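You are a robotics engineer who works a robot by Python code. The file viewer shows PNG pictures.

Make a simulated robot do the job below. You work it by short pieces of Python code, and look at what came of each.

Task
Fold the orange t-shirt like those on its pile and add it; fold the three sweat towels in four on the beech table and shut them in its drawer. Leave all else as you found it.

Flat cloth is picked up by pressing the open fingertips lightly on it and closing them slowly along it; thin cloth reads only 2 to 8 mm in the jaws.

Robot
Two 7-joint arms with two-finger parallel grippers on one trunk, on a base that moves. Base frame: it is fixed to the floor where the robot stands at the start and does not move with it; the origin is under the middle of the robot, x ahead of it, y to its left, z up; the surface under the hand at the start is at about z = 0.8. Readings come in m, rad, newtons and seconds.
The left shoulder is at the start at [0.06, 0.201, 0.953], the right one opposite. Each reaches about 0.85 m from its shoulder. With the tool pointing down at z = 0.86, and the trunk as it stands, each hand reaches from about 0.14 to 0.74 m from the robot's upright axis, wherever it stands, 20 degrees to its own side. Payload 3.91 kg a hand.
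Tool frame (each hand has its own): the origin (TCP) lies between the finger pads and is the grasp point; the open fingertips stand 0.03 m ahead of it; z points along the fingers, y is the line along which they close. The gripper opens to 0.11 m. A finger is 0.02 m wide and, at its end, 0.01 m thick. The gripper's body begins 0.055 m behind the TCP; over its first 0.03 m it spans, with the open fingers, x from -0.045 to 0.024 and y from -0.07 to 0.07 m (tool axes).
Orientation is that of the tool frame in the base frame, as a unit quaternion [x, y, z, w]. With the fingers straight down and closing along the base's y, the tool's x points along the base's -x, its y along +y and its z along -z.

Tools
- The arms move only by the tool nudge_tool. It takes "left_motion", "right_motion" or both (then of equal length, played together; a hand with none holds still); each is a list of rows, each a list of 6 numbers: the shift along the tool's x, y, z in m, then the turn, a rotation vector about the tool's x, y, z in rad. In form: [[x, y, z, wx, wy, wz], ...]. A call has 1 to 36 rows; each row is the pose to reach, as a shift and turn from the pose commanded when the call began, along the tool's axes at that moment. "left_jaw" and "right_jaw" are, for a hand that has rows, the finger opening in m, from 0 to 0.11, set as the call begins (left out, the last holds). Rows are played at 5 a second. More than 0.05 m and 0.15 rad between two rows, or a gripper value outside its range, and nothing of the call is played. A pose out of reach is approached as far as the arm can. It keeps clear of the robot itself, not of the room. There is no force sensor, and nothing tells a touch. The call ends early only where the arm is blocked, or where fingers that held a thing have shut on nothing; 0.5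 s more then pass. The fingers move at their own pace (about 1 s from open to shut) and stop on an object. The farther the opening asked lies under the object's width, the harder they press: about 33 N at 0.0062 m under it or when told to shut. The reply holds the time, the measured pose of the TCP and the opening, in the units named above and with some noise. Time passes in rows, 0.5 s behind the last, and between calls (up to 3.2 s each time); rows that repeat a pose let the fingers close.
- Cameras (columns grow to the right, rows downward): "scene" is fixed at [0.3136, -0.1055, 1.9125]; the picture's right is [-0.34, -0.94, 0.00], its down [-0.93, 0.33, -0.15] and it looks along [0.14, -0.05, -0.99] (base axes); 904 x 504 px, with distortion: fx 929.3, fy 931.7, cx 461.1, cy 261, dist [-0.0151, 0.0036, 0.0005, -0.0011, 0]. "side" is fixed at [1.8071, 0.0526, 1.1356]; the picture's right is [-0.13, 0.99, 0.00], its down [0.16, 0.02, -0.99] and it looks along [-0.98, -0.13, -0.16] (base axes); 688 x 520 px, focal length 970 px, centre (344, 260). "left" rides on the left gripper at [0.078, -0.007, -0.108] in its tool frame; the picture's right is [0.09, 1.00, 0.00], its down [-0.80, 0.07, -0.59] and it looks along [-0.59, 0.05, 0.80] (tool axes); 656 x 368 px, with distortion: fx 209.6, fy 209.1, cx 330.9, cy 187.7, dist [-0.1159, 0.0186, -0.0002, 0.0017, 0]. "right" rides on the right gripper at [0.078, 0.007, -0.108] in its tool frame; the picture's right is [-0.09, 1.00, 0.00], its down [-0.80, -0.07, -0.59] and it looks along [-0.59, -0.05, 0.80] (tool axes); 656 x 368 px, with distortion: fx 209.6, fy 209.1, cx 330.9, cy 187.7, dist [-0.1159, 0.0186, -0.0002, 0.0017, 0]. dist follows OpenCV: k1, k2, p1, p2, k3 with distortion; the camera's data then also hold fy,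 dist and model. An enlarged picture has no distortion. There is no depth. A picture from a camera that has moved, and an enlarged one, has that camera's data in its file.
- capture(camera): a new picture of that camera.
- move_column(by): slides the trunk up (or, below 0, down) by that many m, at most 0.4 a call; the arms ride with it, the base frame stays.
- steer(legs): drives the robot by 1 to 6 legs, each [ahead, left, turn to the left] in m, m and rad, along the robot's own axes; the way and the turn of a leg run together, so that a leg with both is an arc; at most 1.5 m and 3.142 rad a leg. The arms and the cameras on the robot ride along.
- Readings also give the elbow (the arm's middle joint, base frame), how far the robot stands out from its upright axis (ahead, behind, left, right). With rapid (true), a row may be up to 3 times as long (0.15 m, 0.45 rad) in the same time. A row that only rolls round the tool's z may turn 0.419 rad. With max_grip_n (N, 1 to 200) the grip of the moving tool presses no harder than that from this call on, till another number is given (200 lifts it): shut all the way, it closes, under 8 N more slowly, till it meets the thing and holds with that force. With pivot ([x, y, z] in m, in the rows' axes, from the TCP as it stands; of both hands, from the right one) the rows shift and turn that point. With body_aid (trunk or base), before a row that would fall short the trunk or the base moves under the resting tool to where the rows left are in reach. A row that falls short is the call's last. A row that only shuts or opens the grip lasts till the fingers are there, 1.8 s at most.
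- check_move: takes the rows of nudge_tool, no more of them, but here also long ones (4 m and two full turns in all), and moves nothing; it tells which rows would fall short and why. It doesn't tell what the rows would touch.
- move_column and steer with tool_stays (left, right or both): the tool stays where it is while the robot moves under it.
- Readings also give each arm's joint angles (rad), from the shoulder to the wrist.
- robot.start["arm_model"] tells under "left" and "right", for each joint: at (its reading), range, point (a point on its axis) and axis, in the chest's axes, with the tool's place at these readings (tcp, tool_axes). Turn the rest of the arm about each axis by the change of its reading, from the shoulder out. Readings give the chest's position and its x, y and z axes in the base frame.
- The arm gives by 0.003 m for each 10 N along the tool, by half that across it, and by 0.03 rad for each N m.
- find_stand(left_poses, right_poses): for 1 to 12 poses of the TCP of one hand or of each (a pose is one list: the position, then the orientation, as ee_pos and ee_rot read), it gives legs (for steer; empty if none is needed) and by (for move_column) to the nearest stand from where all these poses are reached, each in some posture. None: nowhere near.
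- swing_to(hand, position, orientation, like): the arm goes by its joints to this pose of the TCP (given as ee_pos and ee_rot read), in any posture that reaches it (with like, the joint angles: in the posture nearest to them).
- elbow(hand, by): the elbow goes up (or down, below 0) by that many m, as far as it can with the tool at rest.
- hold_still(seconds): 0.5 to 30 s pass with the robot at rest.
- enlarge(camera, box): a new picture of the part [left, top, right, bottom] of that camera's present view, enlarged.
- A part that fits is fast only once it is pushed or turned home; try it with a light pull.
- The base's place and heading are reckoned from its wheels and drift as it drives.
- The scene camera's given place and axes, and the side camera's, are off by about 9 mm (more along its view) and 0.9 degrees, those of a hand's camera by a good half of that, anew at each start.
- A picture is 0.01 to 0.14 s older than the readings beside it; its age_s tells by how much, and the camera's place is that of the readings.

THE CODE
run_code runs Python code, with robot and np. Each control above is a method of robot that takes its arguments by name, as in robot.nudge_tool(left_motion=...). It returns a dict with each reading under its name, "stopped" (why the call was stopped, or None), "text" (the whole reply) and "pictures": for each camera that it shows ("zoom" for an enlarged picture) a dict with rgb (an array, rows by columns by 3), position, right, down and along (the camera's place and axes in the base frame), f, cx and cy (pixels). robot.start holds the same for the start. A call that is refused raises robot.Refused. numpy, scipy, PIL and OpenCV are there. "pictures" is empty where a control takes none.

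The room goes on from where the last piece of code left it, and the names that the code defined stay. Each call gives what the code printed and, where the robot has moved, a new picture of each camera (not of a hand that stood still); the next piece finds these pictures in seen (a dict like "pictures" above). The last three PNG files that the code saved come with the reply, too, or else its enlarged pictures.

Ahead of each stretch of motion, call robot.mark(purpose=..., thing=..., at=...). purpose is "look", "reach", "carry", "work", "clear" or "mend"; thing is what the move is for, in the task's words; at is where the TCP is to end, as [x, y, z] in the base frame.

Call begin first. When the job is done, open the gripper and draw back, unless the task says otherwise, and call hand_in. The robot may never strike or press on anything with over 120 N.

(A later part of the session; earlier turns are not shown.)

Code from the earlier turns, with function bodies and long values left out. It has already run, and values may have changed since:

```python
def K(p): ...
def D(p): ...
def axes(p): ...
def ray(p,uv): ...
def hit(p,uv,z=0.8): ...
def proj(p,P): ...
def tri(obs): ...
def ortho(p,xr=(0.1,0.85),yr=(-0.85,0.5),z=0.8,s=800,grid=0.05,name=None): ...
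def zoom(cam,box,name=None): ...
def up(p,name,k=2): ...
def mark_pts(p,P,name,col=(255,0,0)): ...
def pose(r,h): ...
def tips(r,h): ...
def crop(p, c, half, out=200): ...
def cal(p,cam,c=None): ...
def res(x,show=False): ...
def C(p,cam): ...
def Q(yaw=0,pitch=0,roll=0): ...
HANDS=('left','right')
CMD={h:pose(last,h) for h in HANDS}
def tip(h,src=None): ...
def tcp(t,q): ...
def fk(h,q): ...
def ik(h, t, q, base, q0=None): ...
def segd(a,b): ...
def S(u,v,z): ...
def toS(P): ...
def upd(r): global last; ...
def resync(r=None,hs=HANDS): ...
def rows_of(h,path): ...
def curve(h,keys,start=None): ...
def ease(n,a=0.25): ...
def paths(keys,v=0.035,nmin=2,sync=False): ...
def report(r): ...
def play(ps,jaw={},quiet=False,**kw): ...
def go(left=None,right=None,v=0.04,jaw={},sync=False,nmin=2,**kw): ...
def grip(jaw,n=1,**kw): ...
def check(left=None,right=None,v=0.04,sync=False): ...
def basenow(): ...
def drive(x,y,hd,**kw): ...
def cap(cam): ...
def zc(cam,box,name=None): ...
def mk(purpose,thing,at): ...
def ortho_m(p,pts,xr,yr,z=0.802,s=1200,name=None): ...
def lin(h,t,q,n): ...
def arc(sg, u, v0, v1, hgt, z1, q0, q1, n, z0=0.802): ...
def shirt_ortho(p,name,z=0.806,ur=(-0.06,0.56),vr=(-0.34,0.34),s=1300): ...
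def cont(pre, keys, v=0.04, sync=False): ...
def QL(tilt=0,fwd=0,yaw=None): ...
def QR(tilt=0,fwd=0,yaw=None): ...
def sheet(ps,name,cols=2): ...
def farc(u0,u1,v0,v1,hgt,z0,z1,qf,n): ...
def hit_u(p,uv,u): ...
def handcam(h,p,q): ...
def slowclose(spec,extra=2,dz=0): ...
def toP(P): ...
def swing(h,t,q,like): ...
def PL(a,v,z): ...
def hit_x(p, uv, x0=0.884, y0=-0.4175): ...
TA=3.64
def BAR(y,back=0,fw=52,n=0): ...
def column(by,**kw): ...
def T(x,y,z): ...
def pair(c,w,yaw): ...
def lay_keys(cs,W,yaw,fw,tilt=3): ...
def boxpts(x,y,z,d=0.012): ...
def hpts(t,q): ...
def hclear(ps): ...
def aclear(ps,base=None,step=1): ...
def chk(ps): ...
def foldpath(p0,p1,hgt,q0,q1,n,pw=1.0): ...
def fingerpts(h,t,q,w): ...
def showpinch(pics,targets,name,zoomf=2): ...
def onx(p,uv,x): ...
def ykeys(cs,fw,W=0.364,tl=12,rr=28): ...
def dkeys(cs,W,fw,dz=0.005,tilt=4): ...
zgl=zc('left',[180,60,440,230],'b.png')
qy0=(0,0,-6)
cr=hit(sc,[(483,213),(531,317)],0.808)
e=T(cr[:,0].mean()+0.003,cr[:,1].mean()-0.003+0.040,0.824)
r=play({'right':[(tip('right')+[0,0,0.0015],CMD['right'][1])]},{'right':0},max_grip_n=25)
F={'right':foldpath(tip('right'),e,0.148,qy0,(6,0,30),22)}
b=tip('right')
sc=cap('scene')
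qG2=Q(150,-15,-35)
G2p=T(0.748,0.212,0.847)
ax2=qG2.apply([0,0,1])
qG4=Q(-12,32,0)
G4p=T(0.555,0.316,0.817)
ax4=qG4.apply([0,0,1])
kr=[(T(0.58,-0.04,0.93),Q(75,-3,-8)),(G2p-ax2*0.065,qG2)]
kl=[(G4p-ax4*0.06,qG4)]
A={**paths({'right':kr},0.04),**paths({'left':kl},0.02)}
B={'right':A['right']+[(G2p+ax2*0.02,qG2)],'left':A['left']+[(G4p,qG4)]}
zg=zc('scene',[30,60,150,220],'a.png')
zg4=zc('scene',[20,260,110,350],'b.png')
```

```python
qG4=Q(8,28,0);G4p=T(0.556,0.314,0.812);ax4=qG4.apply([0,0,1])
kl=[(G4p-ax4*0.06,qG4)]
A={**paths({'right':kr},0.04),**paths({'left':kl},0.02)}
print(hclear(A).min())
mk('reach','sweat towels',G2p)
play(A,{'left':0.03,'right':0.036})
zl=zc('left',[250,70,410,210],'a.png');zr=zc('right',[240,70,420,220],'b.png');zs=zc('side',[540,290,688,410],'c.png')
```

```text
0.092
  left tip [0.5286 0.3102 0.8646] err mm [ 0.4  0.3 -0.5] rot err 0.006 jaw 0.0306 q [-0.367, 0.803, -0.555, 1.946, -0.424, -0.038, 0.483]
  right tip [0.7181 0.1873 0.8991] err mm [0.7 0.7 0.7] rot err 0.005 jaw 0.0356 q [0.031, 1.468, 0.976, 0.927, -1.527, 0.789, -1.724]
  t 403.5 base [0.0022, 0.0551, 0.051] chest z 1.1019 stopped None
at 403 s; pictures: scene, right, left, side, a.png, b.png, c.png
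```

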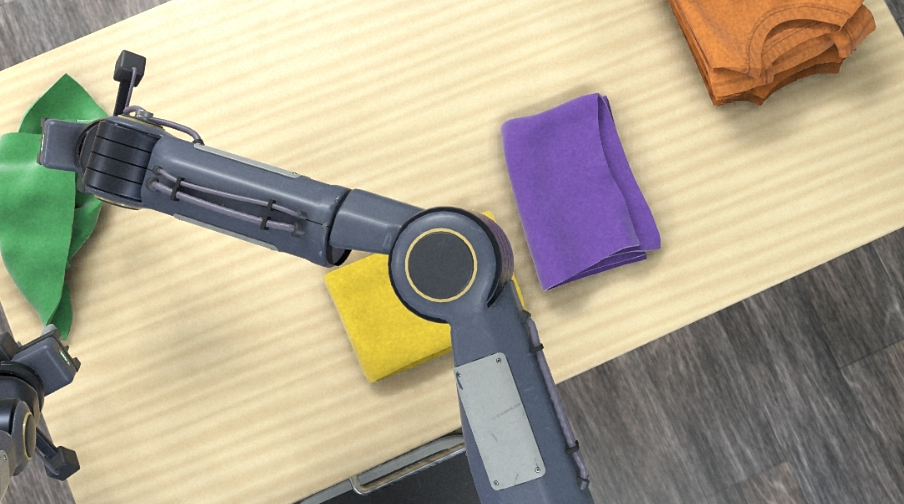

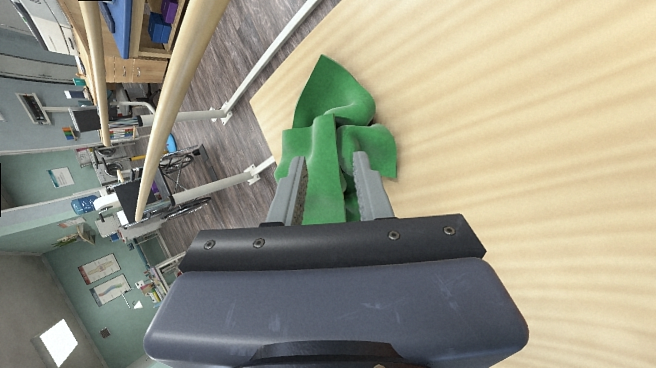

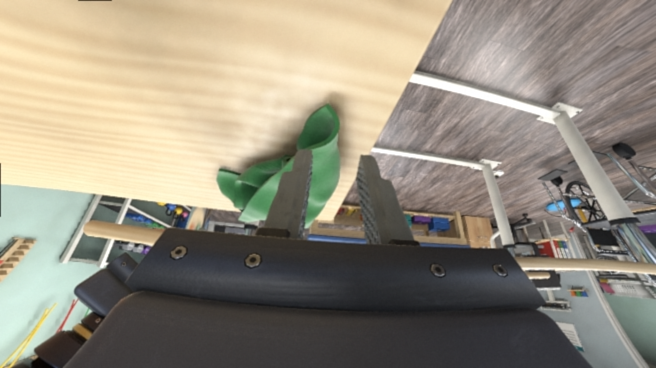

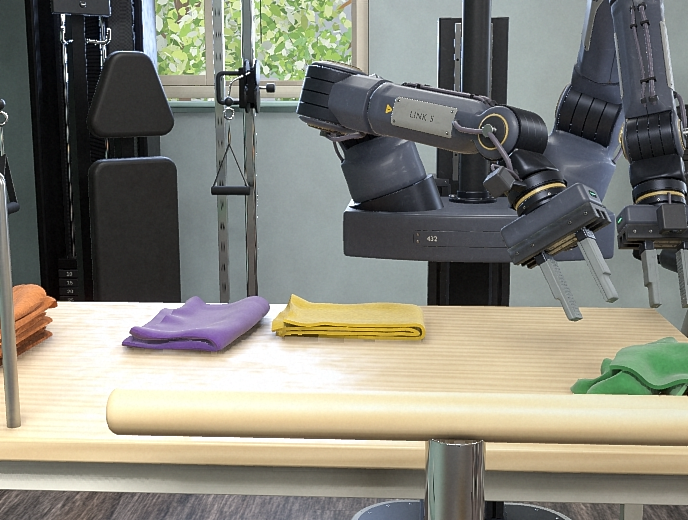

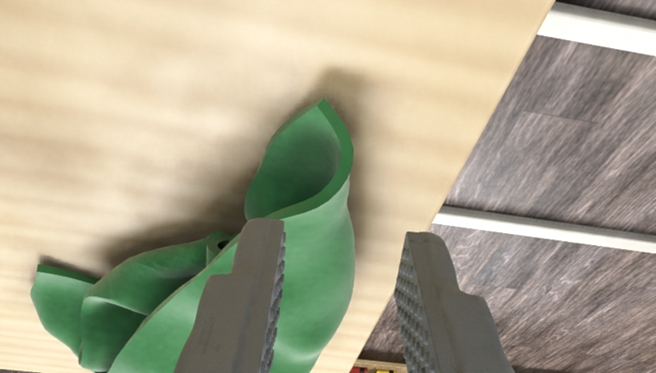

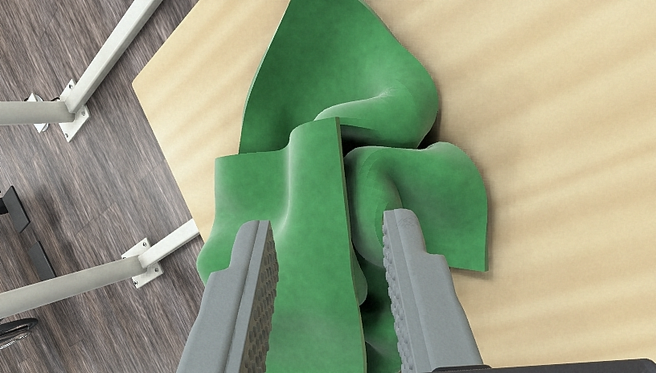

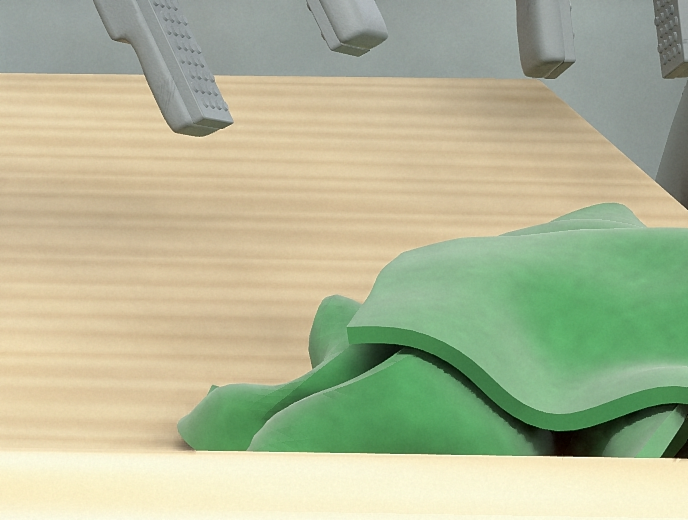

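```python
def curvetri(p1,c1,p2,c2,n=200):
    c2=np.array(c2,float);s=np.r_[0,np.cumsum(np.linalg.norm(np.diff(c2,axis=0),axis=1))];u=np.linspace(0,s[-1],n)
    C2=np.c_[np.interp(u,s,c2[:,0]),np.interp(u,s,c2[:,1])];out=[]
    for a in c1:
        best=min((tri([(p1,a),(p2,b)]) for b in C2),key=lambda r:sum(np.linalg.norm(e) for e in r[1]));out.append(best[0])
    return np.array(out)
print('G2',tri([(zr,(338,118)),(zs,(348,328))]),tri([(zr,(338,118)),(zg,(271,188))]),tri([(zs,(348,328)),(zg,(271,188))]))
print(curvetri(zs,[(362,305),(385,270),(403,252)],zr,[(338,118),(342,165),(349,240),(358,305),(363,370)]))
print('fold under',tri([(zr,(375,147)),(zg,(305,237))]),'ridge',tri([(zg,(320,305)),(zs,(328,297))]),'far fold',tri([(zg,(330,190)),(zs,(330,378))]),tri([(zr,(385,93)),(zg,(335,188))]))
print('G4',tri([(zl,(323,99)),(zg4,(428,451))]))
print(curvetri(zg4,[(385,443),(350,428),(325,405),(320,370),(335,330),(365,280),(392,210),(405,150)],zl,[(323,103),(340,128),(348,155),(342,180),(322,200),(290,212),(270,218),(235,240),(200,272),(150,322)]))
print('other edge',curvetri(zg4,[(447,390),(458,310),(448,220)],zl,[(323,99),(300,116),(275,133),(260,165),(247,200)]))
```

```text
G2 (array([0.7659, 0.2011, 0.8465]), [array([-2.3,  1.1]), array([-4.1,  2.5])]) (array([0.7692, 0.2055, 0.8395]), [array([-3.3, -2.2]), array([3.6, 3.5])]) (array([0.7671, 0.2029, 0.8478]), [array([ 4.1, -0.7]), array([ 2.9, -0.3])])
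[[0.7404 0.209  0.8461]
 [0.7071 0.2195 0.8466]
 [0.6824 0.2277 0.8451]]
fold under (array([0.7532, 0.203 , 0.8232]), [array([-4.3, -1.6]), array([5.2, 3.2])]) ridge (array([0.7205, 0.2024, 0.8422]), [array([-3. ,  0.7]), array([-4.2,  1.3])]) far fold (array([0.7664, 0.1931, 0.8329]), [array([-14.7,   2.7]), array([-21.4,   5.1])]) (array([0.772 , 0.1898, 0.8178]), [array([0.1, 0.1]), array([-0.2,  0.2])])
G4 (array([0.5296, 0.3024, 0.8069]), [array([2.2, 2. ]), array([4.6, 0.5])])
[[0.5243 0.2923 0.8569]
 [0.5322 0.3028 0.8447]
 [0.5421 0.3123 0.827 ]
 [0.551  0.3142 0.8193]
 [0.5628 0.3174 0.7992]
 [0.5769 0.3182 0.7735]
 [0.5777 0.2908 0.8214]
 [0.5896 0.2856 0.8189]]
other edge [[0.5431 0.2999 0.7962]
 [0.5621 0.2984 0.7809]
 [0.5728 0.282  0.8171]]
at 403 s; pictures: none, as the robot has not moved
```

```python
print(tri([(zl,(348,155)),(zg4,(320,390))]),tri([(zl,(348,155)),(zgl,(302,165)),(zg4,(320,390))]))
print(tri([(zl,(323,99)),(zgl,(283,143)),(zg4,(428,451))]))
print(curvetri(zl,[(340,128),(348,155),(342,180),(322,200),(290,212)],zgl,[(284,144),(295,153),(303,167),(303,185),(295,202),(285,215),(276,235),(272,270)]))
print(tri([(zs,(610,204)),(zl,(325,203))]))
for z in(0.815,0.825,0.835): print(z,hit(zg4,[(320,390),(325,350),(365,280),(392,210)],z).round(3).tolist(),hit(zl,[(348,155),(335,190),(300,210)],z).round(3).tolist())
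```

```text
(array([0.5484, 0.3168, 0.8111]), [array([5.7, 4. ]), array([12.6, -1. ])]) (array([0.5438, 0.3139, 0.8152]), [array([0.6, 2.8]), array([6. , 5.5]), array([23.5, 13.4])])
(array([0.5295, 0.3024, 0.8068]), [array([2.3, 1.8]), array([0.1, 0.2]), array([4.8, 0.6])])
[[0.5359 0.3089 0.8107]
 [0.5399 0.3128 0.8177]
 [0.5449 0.3122 0.8243]
 [0.5514 0.307  0.8287]
 [0.5616 0.2974 0.8284]]
(array([0.5532, 0.3076, 0.8281]), [array([ 2.4, -0.4]), array([-2. , -1.2])])
0.815 [[0.548, 0.318, 0.815], [0.556, 0.315, 0.815], [0.567, 0.303, 0.815], [0.579, 0.293, 0.815]] [[0.543, 0.313, 0.815], [0.562, 0.313, 0.815], [0.577, 0.303, 0.815]]
0.825 [[0.546, 0.314, 0.825], [0.554, 0.311, 0.825], [0.565, 0.299, 0.825], [0.577, 0.29, 0.825]] [[0.532, 0.311, 0.825], [0.55, 0.311, 0.825], [0.564, 0.301, 0.825]]
0.835 [[0.544, 0.31, 0.835], [0.551, 0.307, 0.835], [0.562, 0.295, 0.835], [0.574, 0.286, 0.835]] [[0.521, 0.309, 0.835], [0.538, 0.309, 0.835], [0.551, 0.3, 0.835]]
at 403 s; pictures: none, as the robot has not moved
```

```python
qG4=Q(12,35,0);G4p=T(0.5575,0.3175,0.8135);ax4=qG4.apply([0,0,1])
qG2=Q(152,0,-54);G2p=T(0.7536,0.2282,0.8457);nG=T(0.47,0.883,0);ax2=qG2.apply([0,0,1])
kl=[(G4p-ax4*0.03,qG4),(G4p,qG4)]
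kr=[(G2p-nG*0.036+[0,0,0.018],Q(152,-3,-50)),(G2p-nG*0.022+[0,0,0.002],qG2),(G2p,qG2)]
A=paths({'left':kl,'right':kr},0.016,2,False);print(hclear(A).min());chk(A);aclear(A,step=30)
print(hpts(*A['right'][-1])[:,2].min(),hpts(*A['left'][-1])[:,2].min())
mk('reach','sweat towels',G2p)
play(A,{'left':0.028,'right':0.026})
zl=zc('left',[260,100,400,220],'a.png');zr=zc('right',[260,100,400,220],'b.png');zs=zc('side',[540,310,688,410],'c.png')
```

```text
0.095
10 rows every row is in reach
[(0, np.float64(0.235), np.float64(0.0)), (9, np.float64(0.23), np.float64(0.0))]
{'left': array([-0.39,  1.07, -0.66,  1.86, -0.26, -0.28,  0.52]), 'right': array([-0.01,  1.82,  1.44,  0.38, -1.14,  0.71, -2.51])}
0.8173844051968768 0.8077642356364897
  left tip [0.558  0.318  0.8138] err mm [0.5 0.5 0.3] rot err 0.001 jaw 0.0275 q [-0.426, 1.075, -0.695, 1.88, -0.325, -0.295, 0.614]
  right tip [0.7548 0.2292 0.8452] err mm [ 1.1  1.1 -0.4] rot err 0.007 jaw 0.0255 q [0.023, 1.799, 1.368, 0.457, -1.138, 0.681, -2.447]
  t 406.5 base [0.0022, 0.0551, 0.051] chest z 1.1013 stopped None
at 407 s; pictures: scene, right, left, side, a.png, b.png, c.png
```

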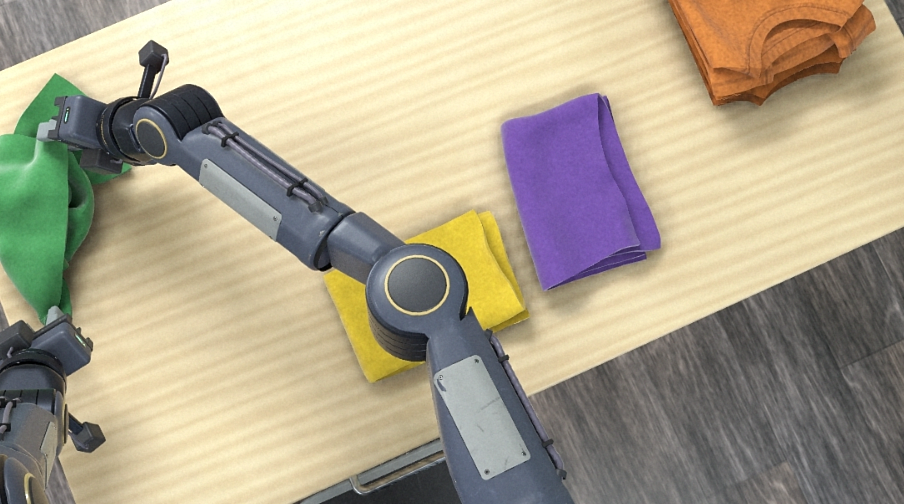

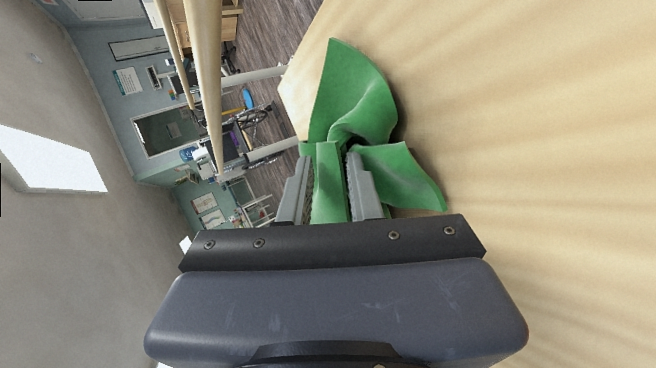

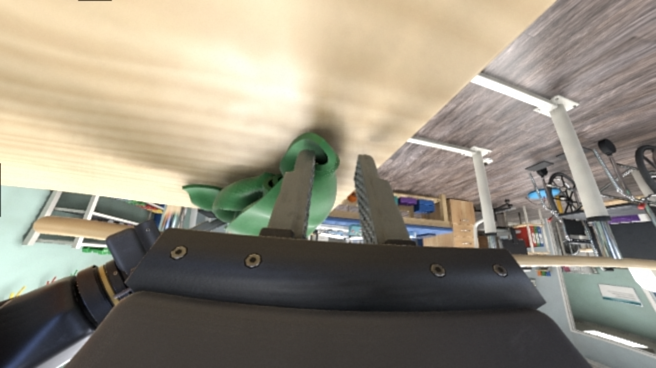

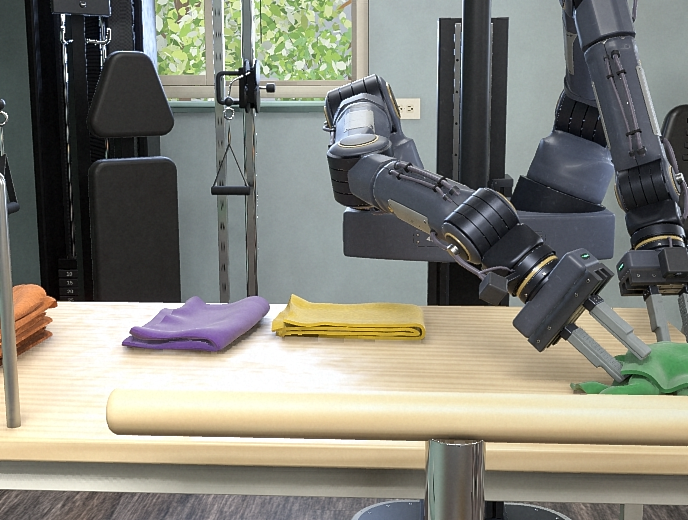

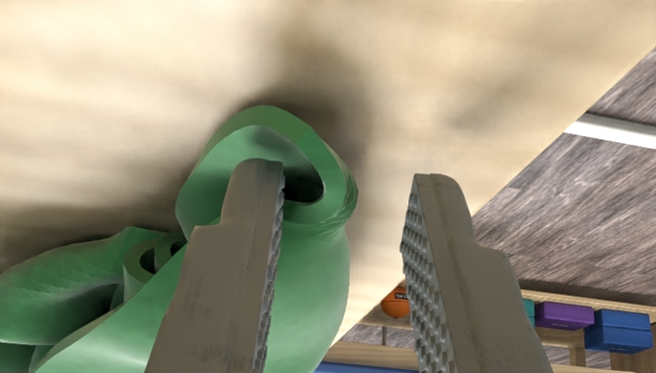

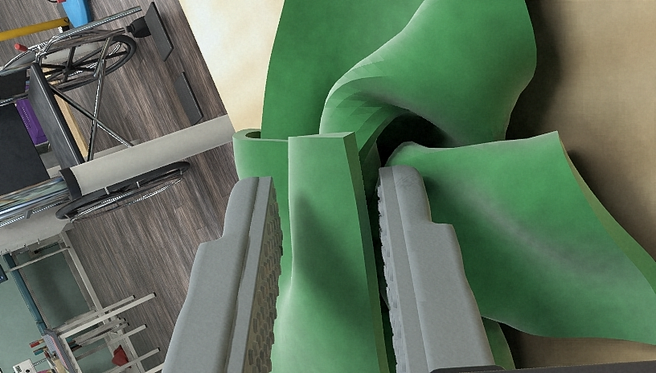

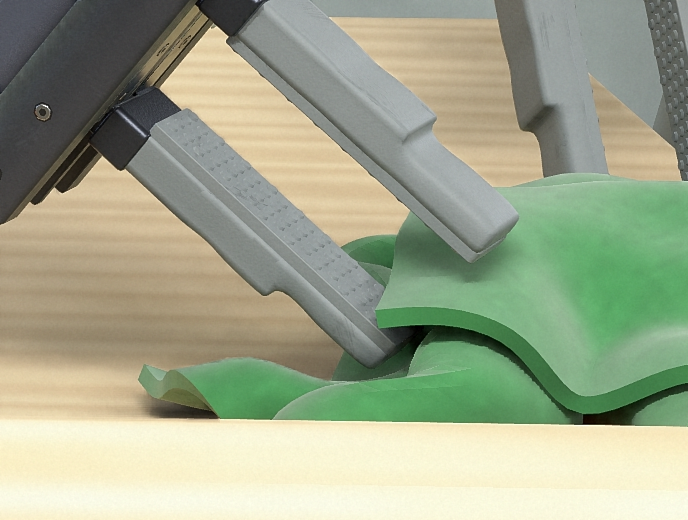

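```python
zg4=zc('scene',[15,265,105,355],'a.png')
t,q=tip('left'),CMD['left'][1]
mark_pts(zg4,fingerpts(None,t,q,0.028),'a.png');mark_pts(zl,fingerpts(None,t,q,0.028),'b.png')
```

```text
at 407 s; pictures: a.png, b.png
```

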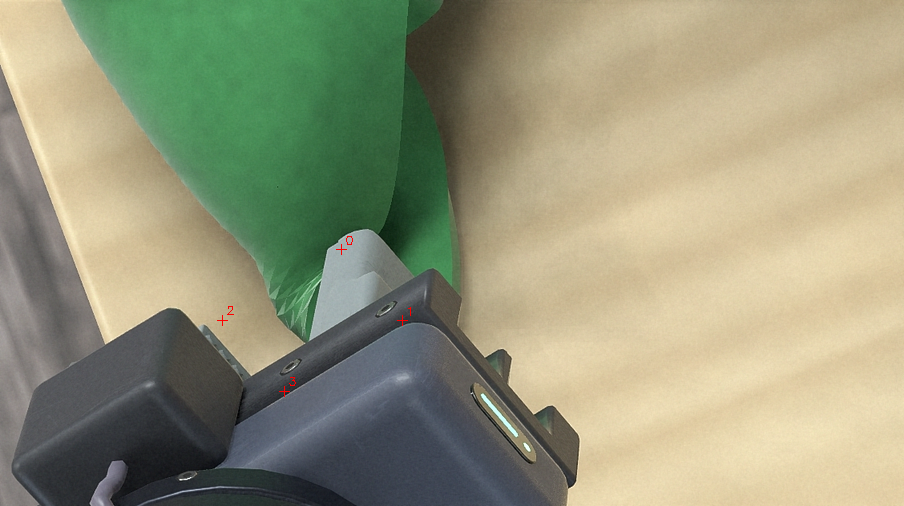

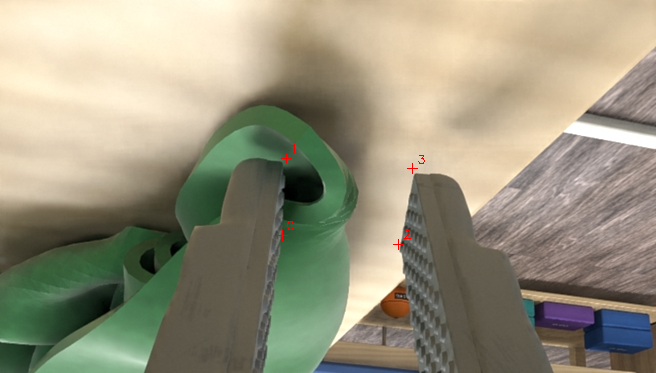

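```python
mk('reach','sweat towels',tip('right')+nG*0.004)
slowclose({'right':(nG*0.004+[0,0,0.002],0.023)})
mk('mend','sweat towels',T(0.535,0.314,0.838))
go(left=[(T(0.535,0.314,0.838),Q(12,24,0))],v=0.012)
zl=zc('left',[260,90,400,210],'a.png');zr=zc('right',[260,100,400,220],'b.png');zg4=zc('scene',[15,265,105,355],'c.png')
```

```text
left tip [0.558  0.3181 0.8137] err mm [0.5 0.6 0.2] rot err 0.001 jaw 0.0275 q [-0.426, 1.075, -0.695, 1.88, -0.325, -0.295, 0.614]
  right tip [0.7563 0.2327 0.847 ] err mm [ 0.9  1.  -0.6] rot err 0.006 jaw 0.0035 q [0.0, 1.803, 1.382, 0.417, -1.121, 0.696, -2.47]
  t 410.1 base [0.0022, 0.0551, 0.051] chest z 1.1013 stopped None
  left tip [0.5353 0.3147 0.8381] err mm [0.2 0.7 0.1] rot err 0.005 jaw 0.0275 q [-0.305, 0.873, -0.499, 1.852, -0.452, 0.059, 0.579]
  right tip [0.7565 0.2326 0.847 ] err mm [ 1.   0.9 -0.6] rot err 0.005 jaw 0.0035 q [-0.002, 1.803, 1.382, 0.415, -1.121, 0.696, -2.47]
  t 411.4 base [0.0022, 0.0551, 0.051] chest z 1.1013 stopped None
at 411 s; pictures: scene, right, left, side, a.png, b.png, c.png
```

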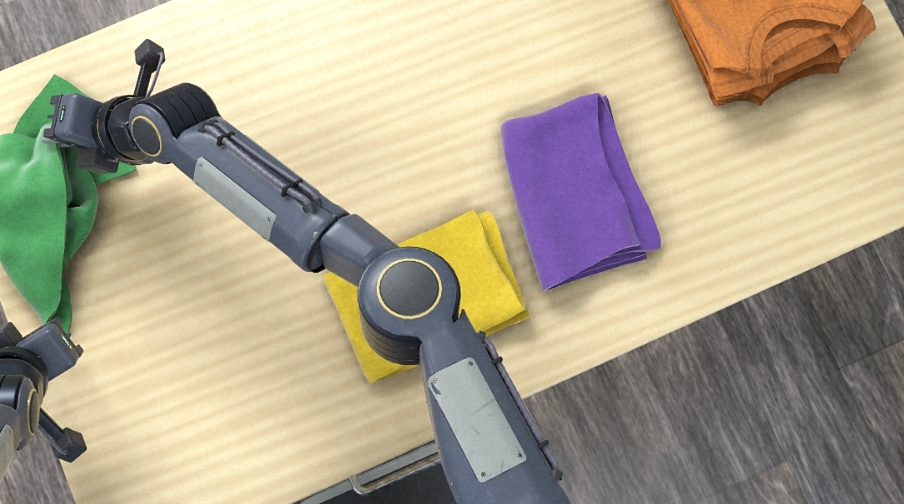

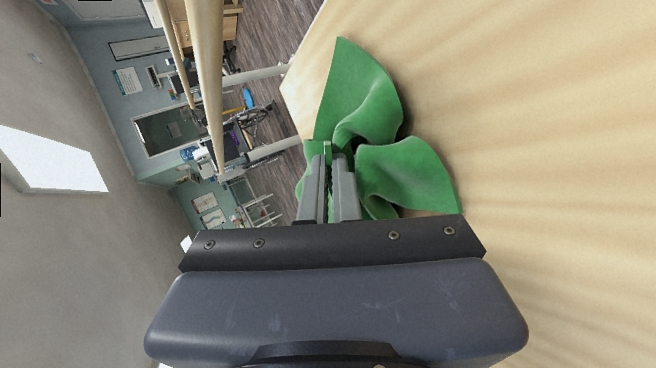

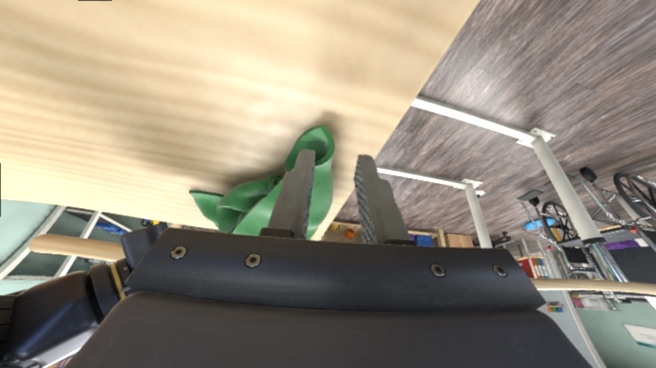

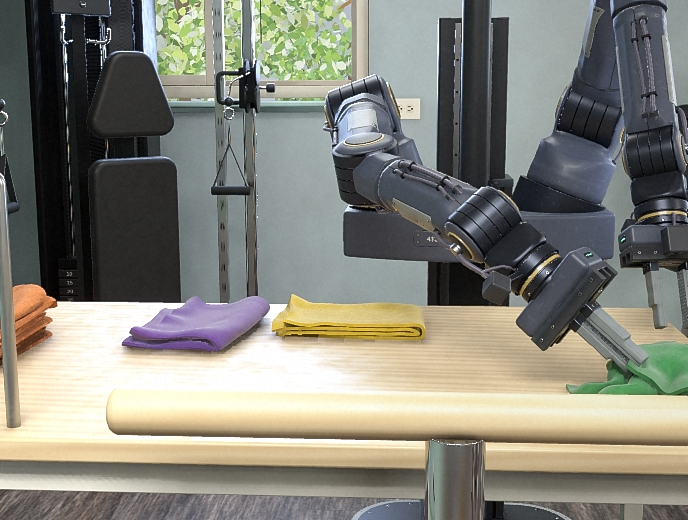

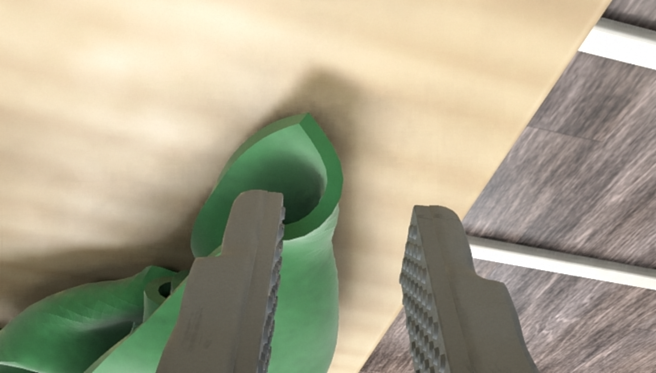

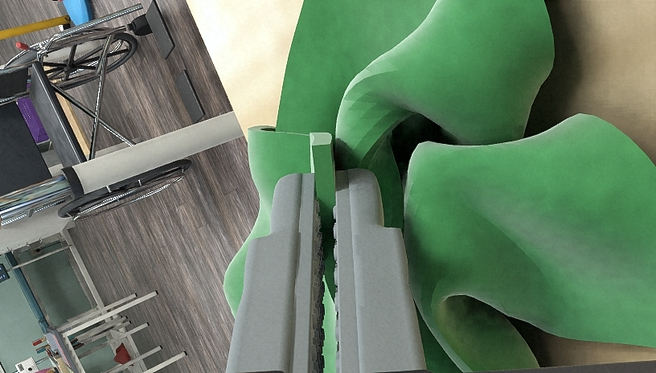

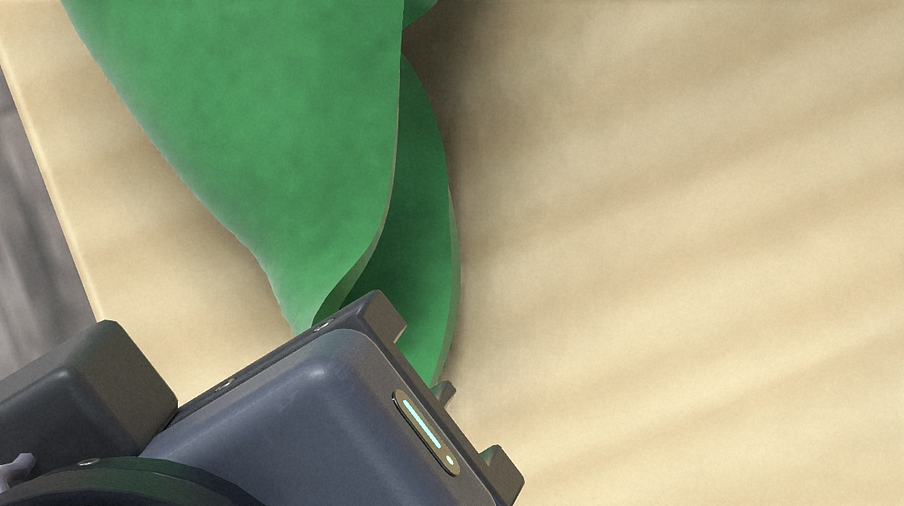

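```python
print(hit(zl,[(305,113)],0.807),hit(zl,[(333,170)],0.815),hit(zl,[(325,210),(295,232)],0.823))
print(hit(zg4,[(378,245),(348,282),(320,318)],0.823),hit(zg4,[(272,285),(295,335)],0.815),hit(zg4,[(455,290),(440,375)],0.806))
print(tri([(zl,(295,232)),(zg4,(335,300))]))
```

```text
[[0.5309 0.302  0.807 ]] [[0.5396 0.3122 0.815 ]] [[0.5461 0.3123 0.823 ]
 [0.5579 0.3073 0.823 ]]
[[0.5657 0.2967 0.823 ]
 [0.5604 0.3047 0.823 ]
 [0.5551 0.3122 0.823 ]] [[0.567  0.3228 0.815 ]
 [0.5553 0.3212 0.815 ]] [[0.555  0.2905 0.806 ]
 [0.5389 0.2985 0.806 ]]
(array([0.5575, 0.3076, 0.8235]), [array([1.4, 0.9]), array([ 2.1, -0. ])])
at 411 s; pictures: none, as the robot has not moved
```

```python
qG4=Q(15,20,-3);G4p=T(0.5444,0.320,0.8062);ax4=qG4.apply([0,0,1])
mk('mend','sweat towels',G4p)
go(left=[(G4p-ax4*0.022,qG4),(G4p,qG4)],v=0.01)
zl=zc('left',[260,100,400,220],'a.png');zg4=zc('scene',[15,265,105,355],'c.png')
```

```text
left tip [0.545  0.3211 0.8063] err mm [0.5 1.3 0. ] rot err 0.009 jaw 0.0275 q [-0.122, 0.92, -0.342, 1.745, -0.443, 0.129, 0.527]
  right tip [0.7568 0.233  0.8478] err mm [1.3 1.3 0.2] rot err 0.005 jaw 0.0035 q [-0.002, 1.801, 1.382, 0.414, -1.121, 0.696, -2.47]
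  t 413.1 base [0.0022, 0.0551, 0.051] chest z 1.1013 stopped None
at 413 s; pictures: scene, left, side, a.png, c.png
```

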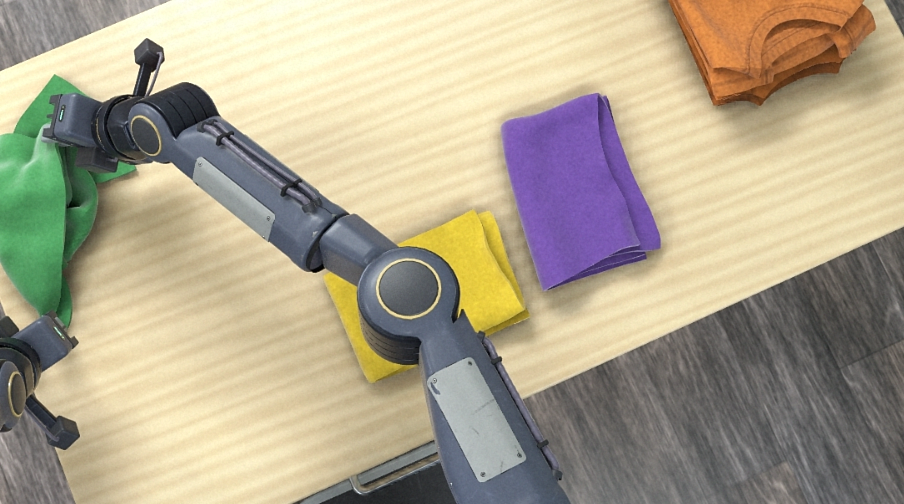

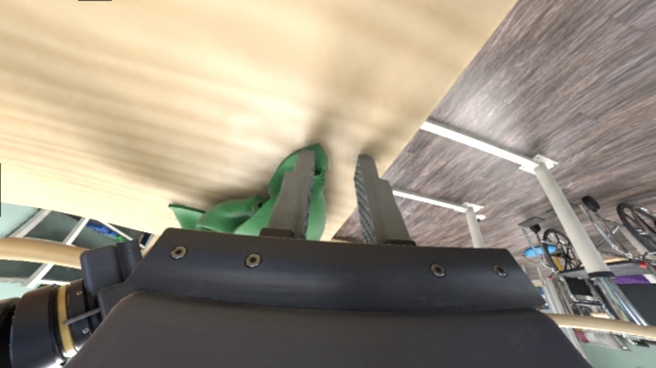

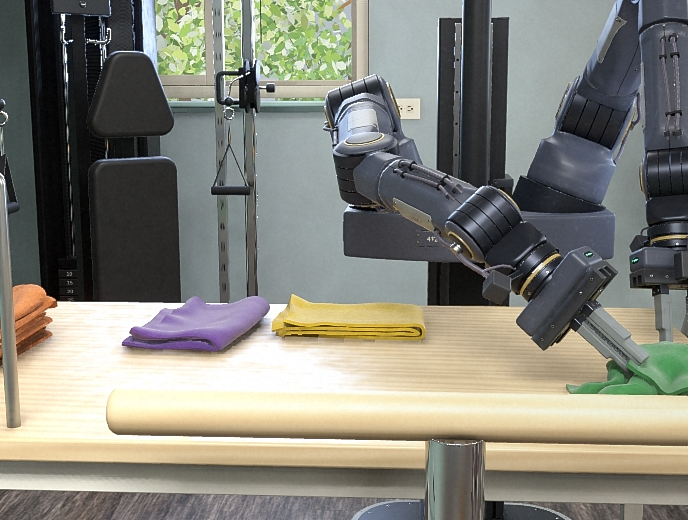

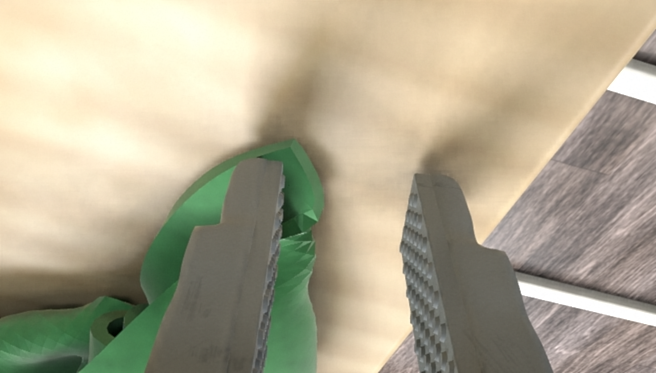

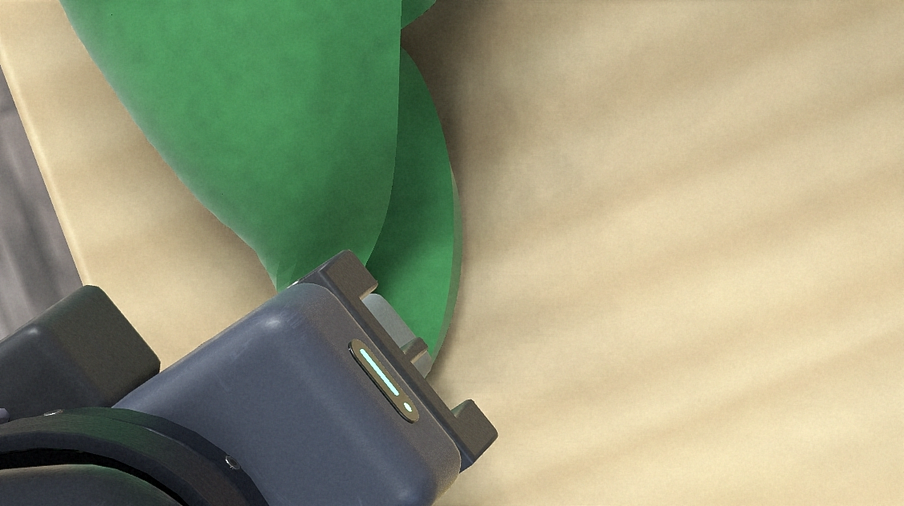

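```python
nW=T(-0.26,0.966,0)
slowclose({'left':(-nW*0.011+[0,0,-0.0005],0.025)})
zl=zc('left',[280,110,380,210],'a.png')
mk('carry','sweat towels',T(0.55,0.30,0.87))
r=play({h:[(tip(h)+[0,0,0.001],CMD[h][1])] for h in HANDS},{'left':0,'right':0},max_grip_n=30)
if r['left_grip_width']>0.002:
    go(left=[(T(0.545,0.305,0.875),Q(-5,12,-2))],right=[(T(0.728,0.192,0.90),Q(146,0,-44))],v=0.018,sync=True)
zl=zc('left',[260,80,400,220],'b.png');zs=zc('side',[520,260,688,410],'c.png')
```

```text
left tip [0.5476 0.3115 0.8061] err mm [0.2 2.3 0.3] rot err 0.006 jaw 0.0 q [-0.152, 0.934, -0.351, 1.737, -0.431, 0.134, 0.543]
  right tip [0.7566 0.233  0.8479] err mm [1.1 1.3 0.3] rot err 0.005 jaw 0.0035 q [-0.003, 1.801, 1.382, 0.414, -1.121, 0.698, -2.471]
  t 416.9 base [0.0022, 0.0552, 0.051] chest z 1.1013 stopped None
  left tip [0.5478 0.3103 0.8065] err mm [ 0.5  1.2 -0.2] rot err 0.008 jaw 0.0 q [-0.154, 0.934, -0.351, 1.737, -0.431, 0.138, 0.543]
  right tip [0.756  0.2333 0.8487] err mm [0.6 1.6 0.1] rot err 0.006 jaw 0.0029 q [-0.002, 1.799, 1.379, 0.421, -1.122, 0.696, -2.463]
  t 417.6 base [0.0022, 0.0551, 0.051] chest z 1.1013 stopped None
at 418 s; pictures: scene, left, side, a.png, b.png, c.png
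```

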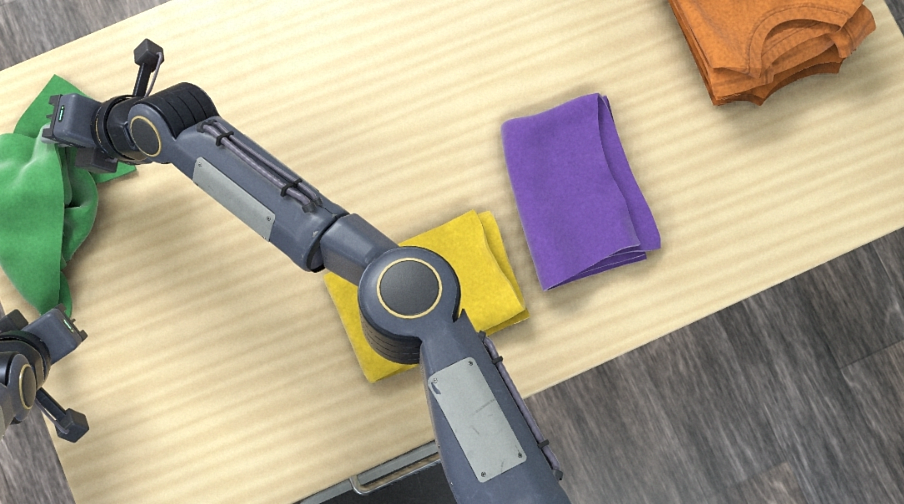

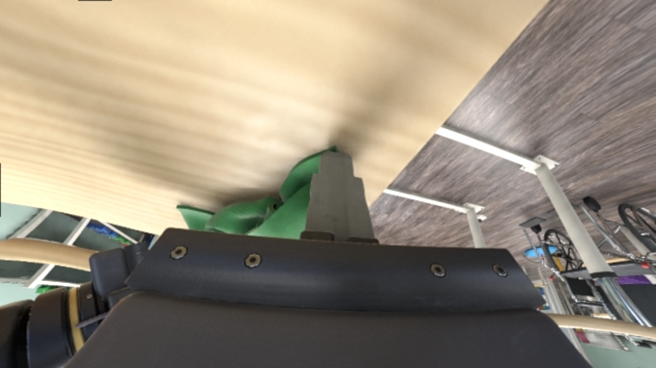

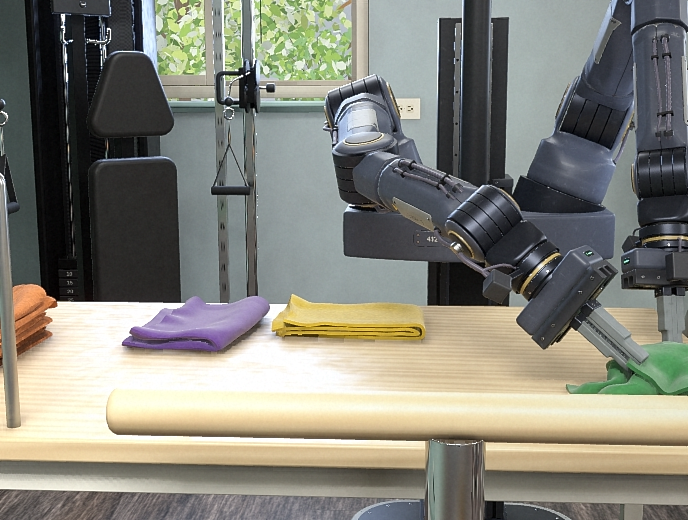

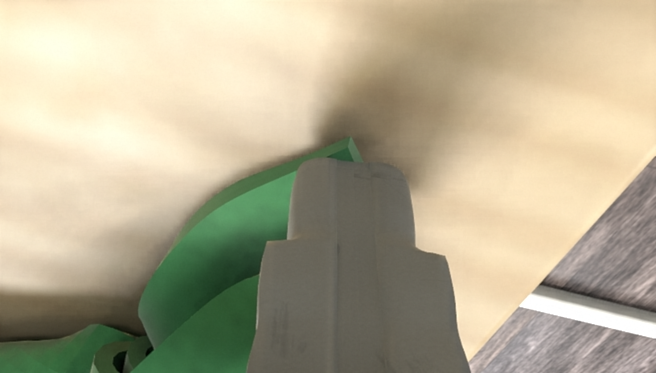

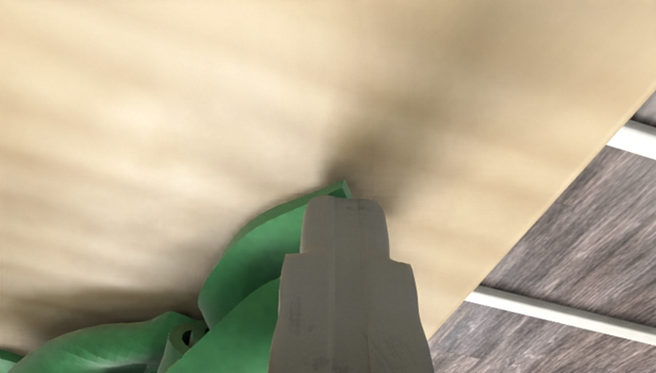

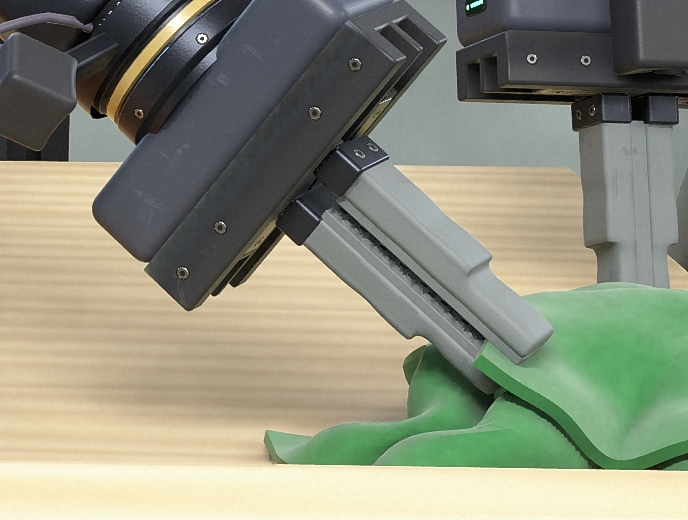

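```python
kl=[(T(0.536,0.322,0.85),Q(5,14,-5)),(T(0.545,0.36,0.93),Q(-45,25,0)),(T(0.56,0.36,1.04),QL(45,8,TA))]
kr=[(T(0.725,0.195,0.94),Q(142,-5,-38)),(T(0.665,0.135,1.10),Q(118,-8,-32)),(T(0.60,0.08,1.27),QR(0,33,TA))]
A={**paths({'left':kl},0.04),**paths({'right':kr},0.03)};print(len(A['left']),len(A['right']),hclear(A).min());aclear(A,step=5);chk(A)
```

```text
16 20 0.107
[(0, np.float64(0.234), np.float64(0.0)), (5, np.float64(0.255), np.float64(0.0)), (10, np.float64(0.291), np.float64(0.0)), (15, np.float64(0.339), np.float64(0.0)), (19, np.float64(0.383), np.float64(0.0))]
{'left': array([ 0.8 ,  0.82,  0.85,  1.15, -0.14,  1.29, -1.66]), 'right': array([-0.22,  0.8 ,  1.02,  0.91, -1.32,  1.6 , -0.78])}
20 rows every row is in reach
at 418 s; pictures: scene, side
```

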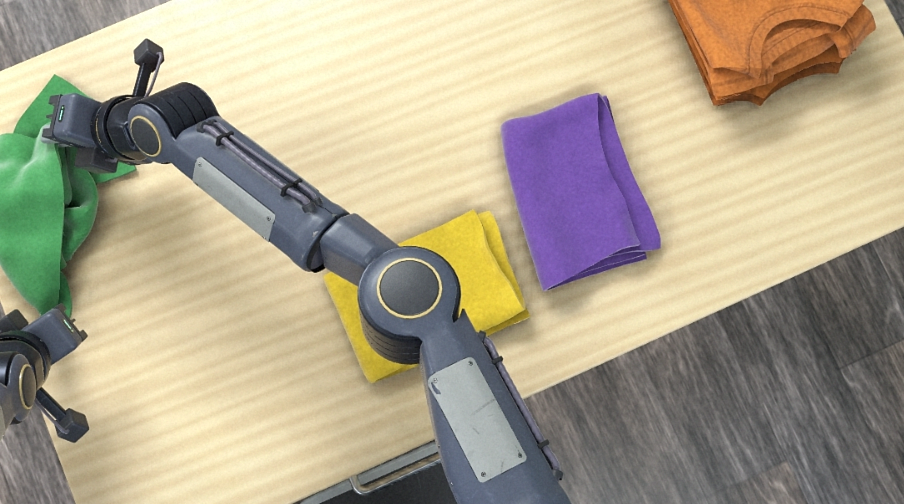

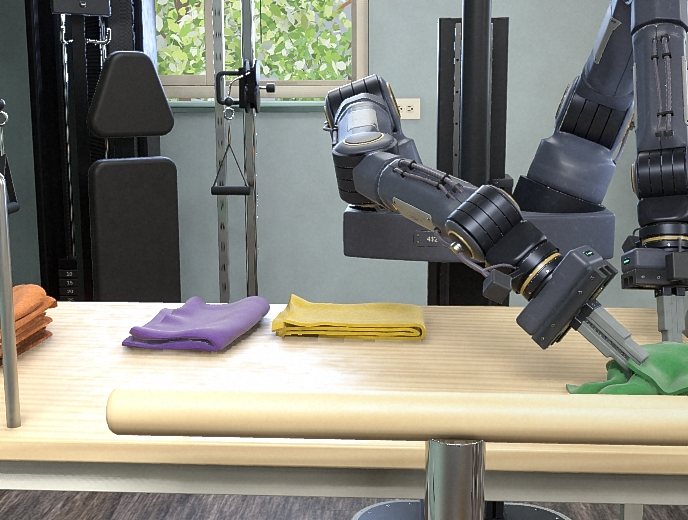

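```python
mk('mend','sweat towels',kr[-1][0])
play(A,{'left':0.05},max_grip_n=30)
sd=cap('side');sc=cap('scene');L=cap('left')
```

```text
left tip [0.5607 0.361  1.0396] err mm [ 0.8  1.1 -0.5] rot err 0.005 jaw 0.0497 q [0.859, 0.86, 0.979, 1.171, -0.241, 1.292, -1.604]
  right tip [0.5999 0.0817 1.2701] err mm [-0.1  1.7  0.1] rot err 0.004 jaw 0.0026 q [-0.208, 0.782, 1.028, 0.941, -1.314, 1.599, -0.761]
  t 422.8 base [0.0022, 0.0551, 0.051] chest z 1.1017 stopped None
at 423 s; pictures: scene, right, left, side
```

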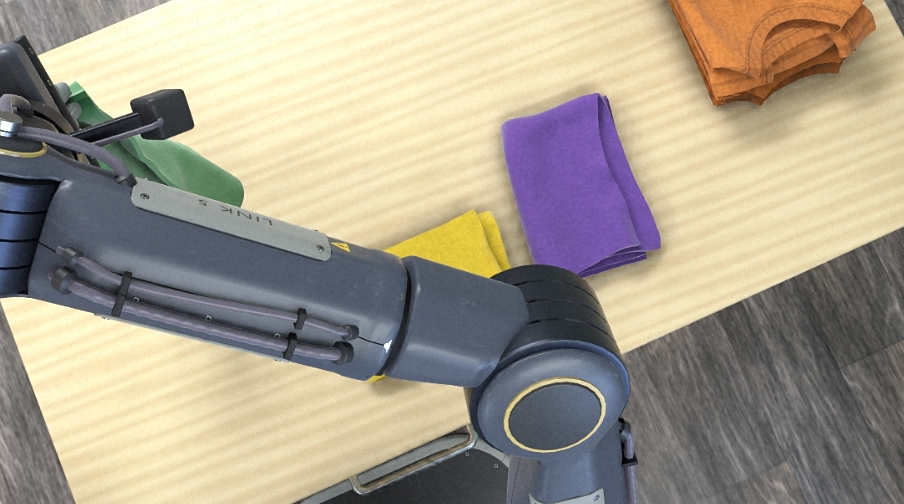

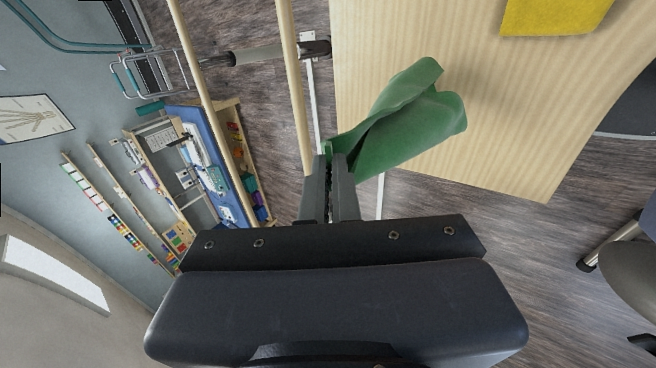

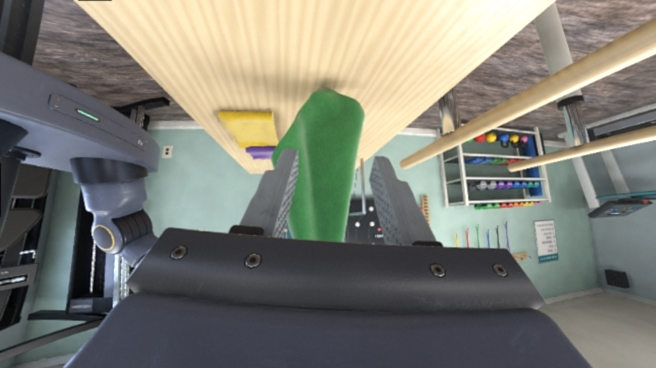

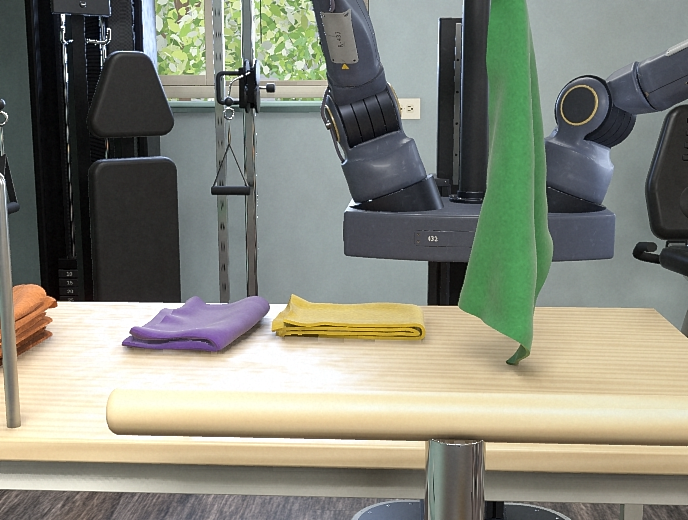

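```python
zr=zc('right',[310,40,490,200],'a.png');zl=zc('left',[250,75,400,245],'b.png');zs=zc('side',[420,0,600,380],'c.png')
```

```text
at 427 s; pictures: a.png, b.png, c.png
```

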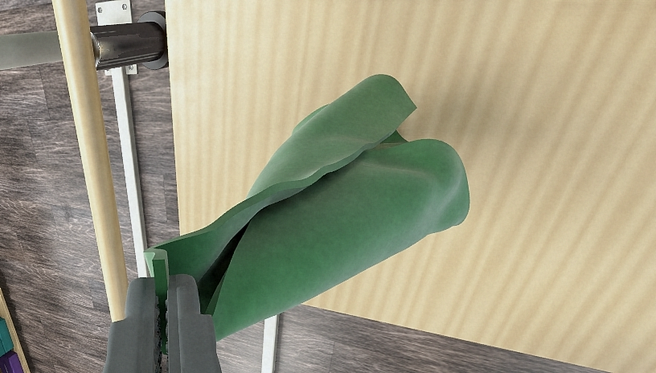

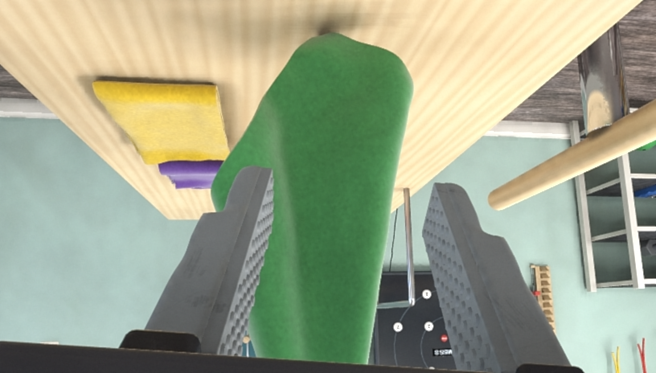

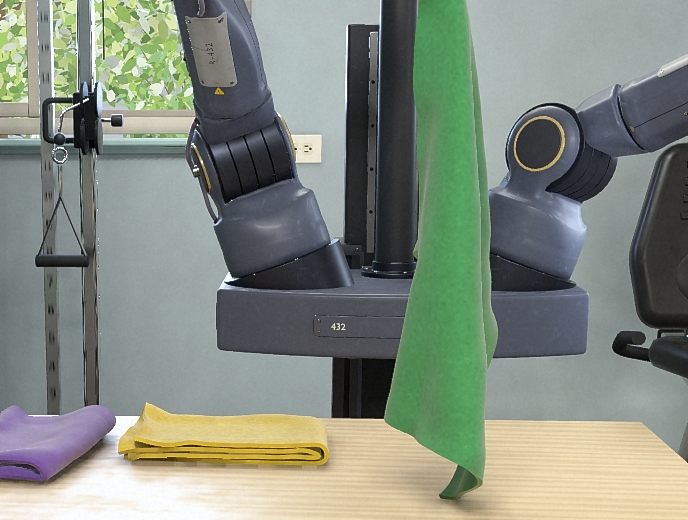

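```python
Cc,e=tri([(zr,(416,108)),(zs,(385,421))]);print('C',Cc,e)
print('short edge',curvetri(zs,[(392,426),(410,436),(440,455),(470,470)],zr,[(416,108),(400,85),(380,74),(360,82),(340,97),(310,115),(293,135)]))
print('long edge',curvetri(zs,[(389,390),(397,360),(405,315),(415,265),(418,200),(416,100)],zr,[(416,108),(395,130),(350,160),(300,187),(255,207),(200,235),(150,255)]))
print('near roll',tri([(zs,(497,335)),(zl,(212,195))]))
print(hit(zr,[(410,142),(440,141),(465,175),(467,215),(430,233)],0.95))
zq=zc('scene',[60,70,260,220],'a.png')
```

```text
C [0.5718 0.0639 0.8663] [array([  5. , -18.5]), array([16.1, -2.1])]
short edge [[0.6047 0.0553 0.8666]
 [0.6409 0.0711 0.8661]
 [0.6761 0.0963 0.8583]
 [0.6929 0.1192 0.8498]]
long edge [[0.5689 0.0632 0.8948]
 [0.5661 0.0644 0.922 ]
 [0.5637 0.0656 0.9633]
 [0.5706 0.0735 1.0107]
 [0.5778 0.0746 1.0704]
 [0.5872 0.0709 1.1592]]
near roll (array([0.5069, 0.149 , 0.9585]), [array([ -5.3, -21.8]), array([  4.5, -27. ])])
[[0.5604 0.0907 0.95  ]
 [0.5389 0.0878 0.95  ]
 [0.513  0.1111 0.95  ]
 [0.5006 0.1425 0.95  ]
 [0.5224 0.1634 0.95  ]]
at 428 s; pictures: a.png
```

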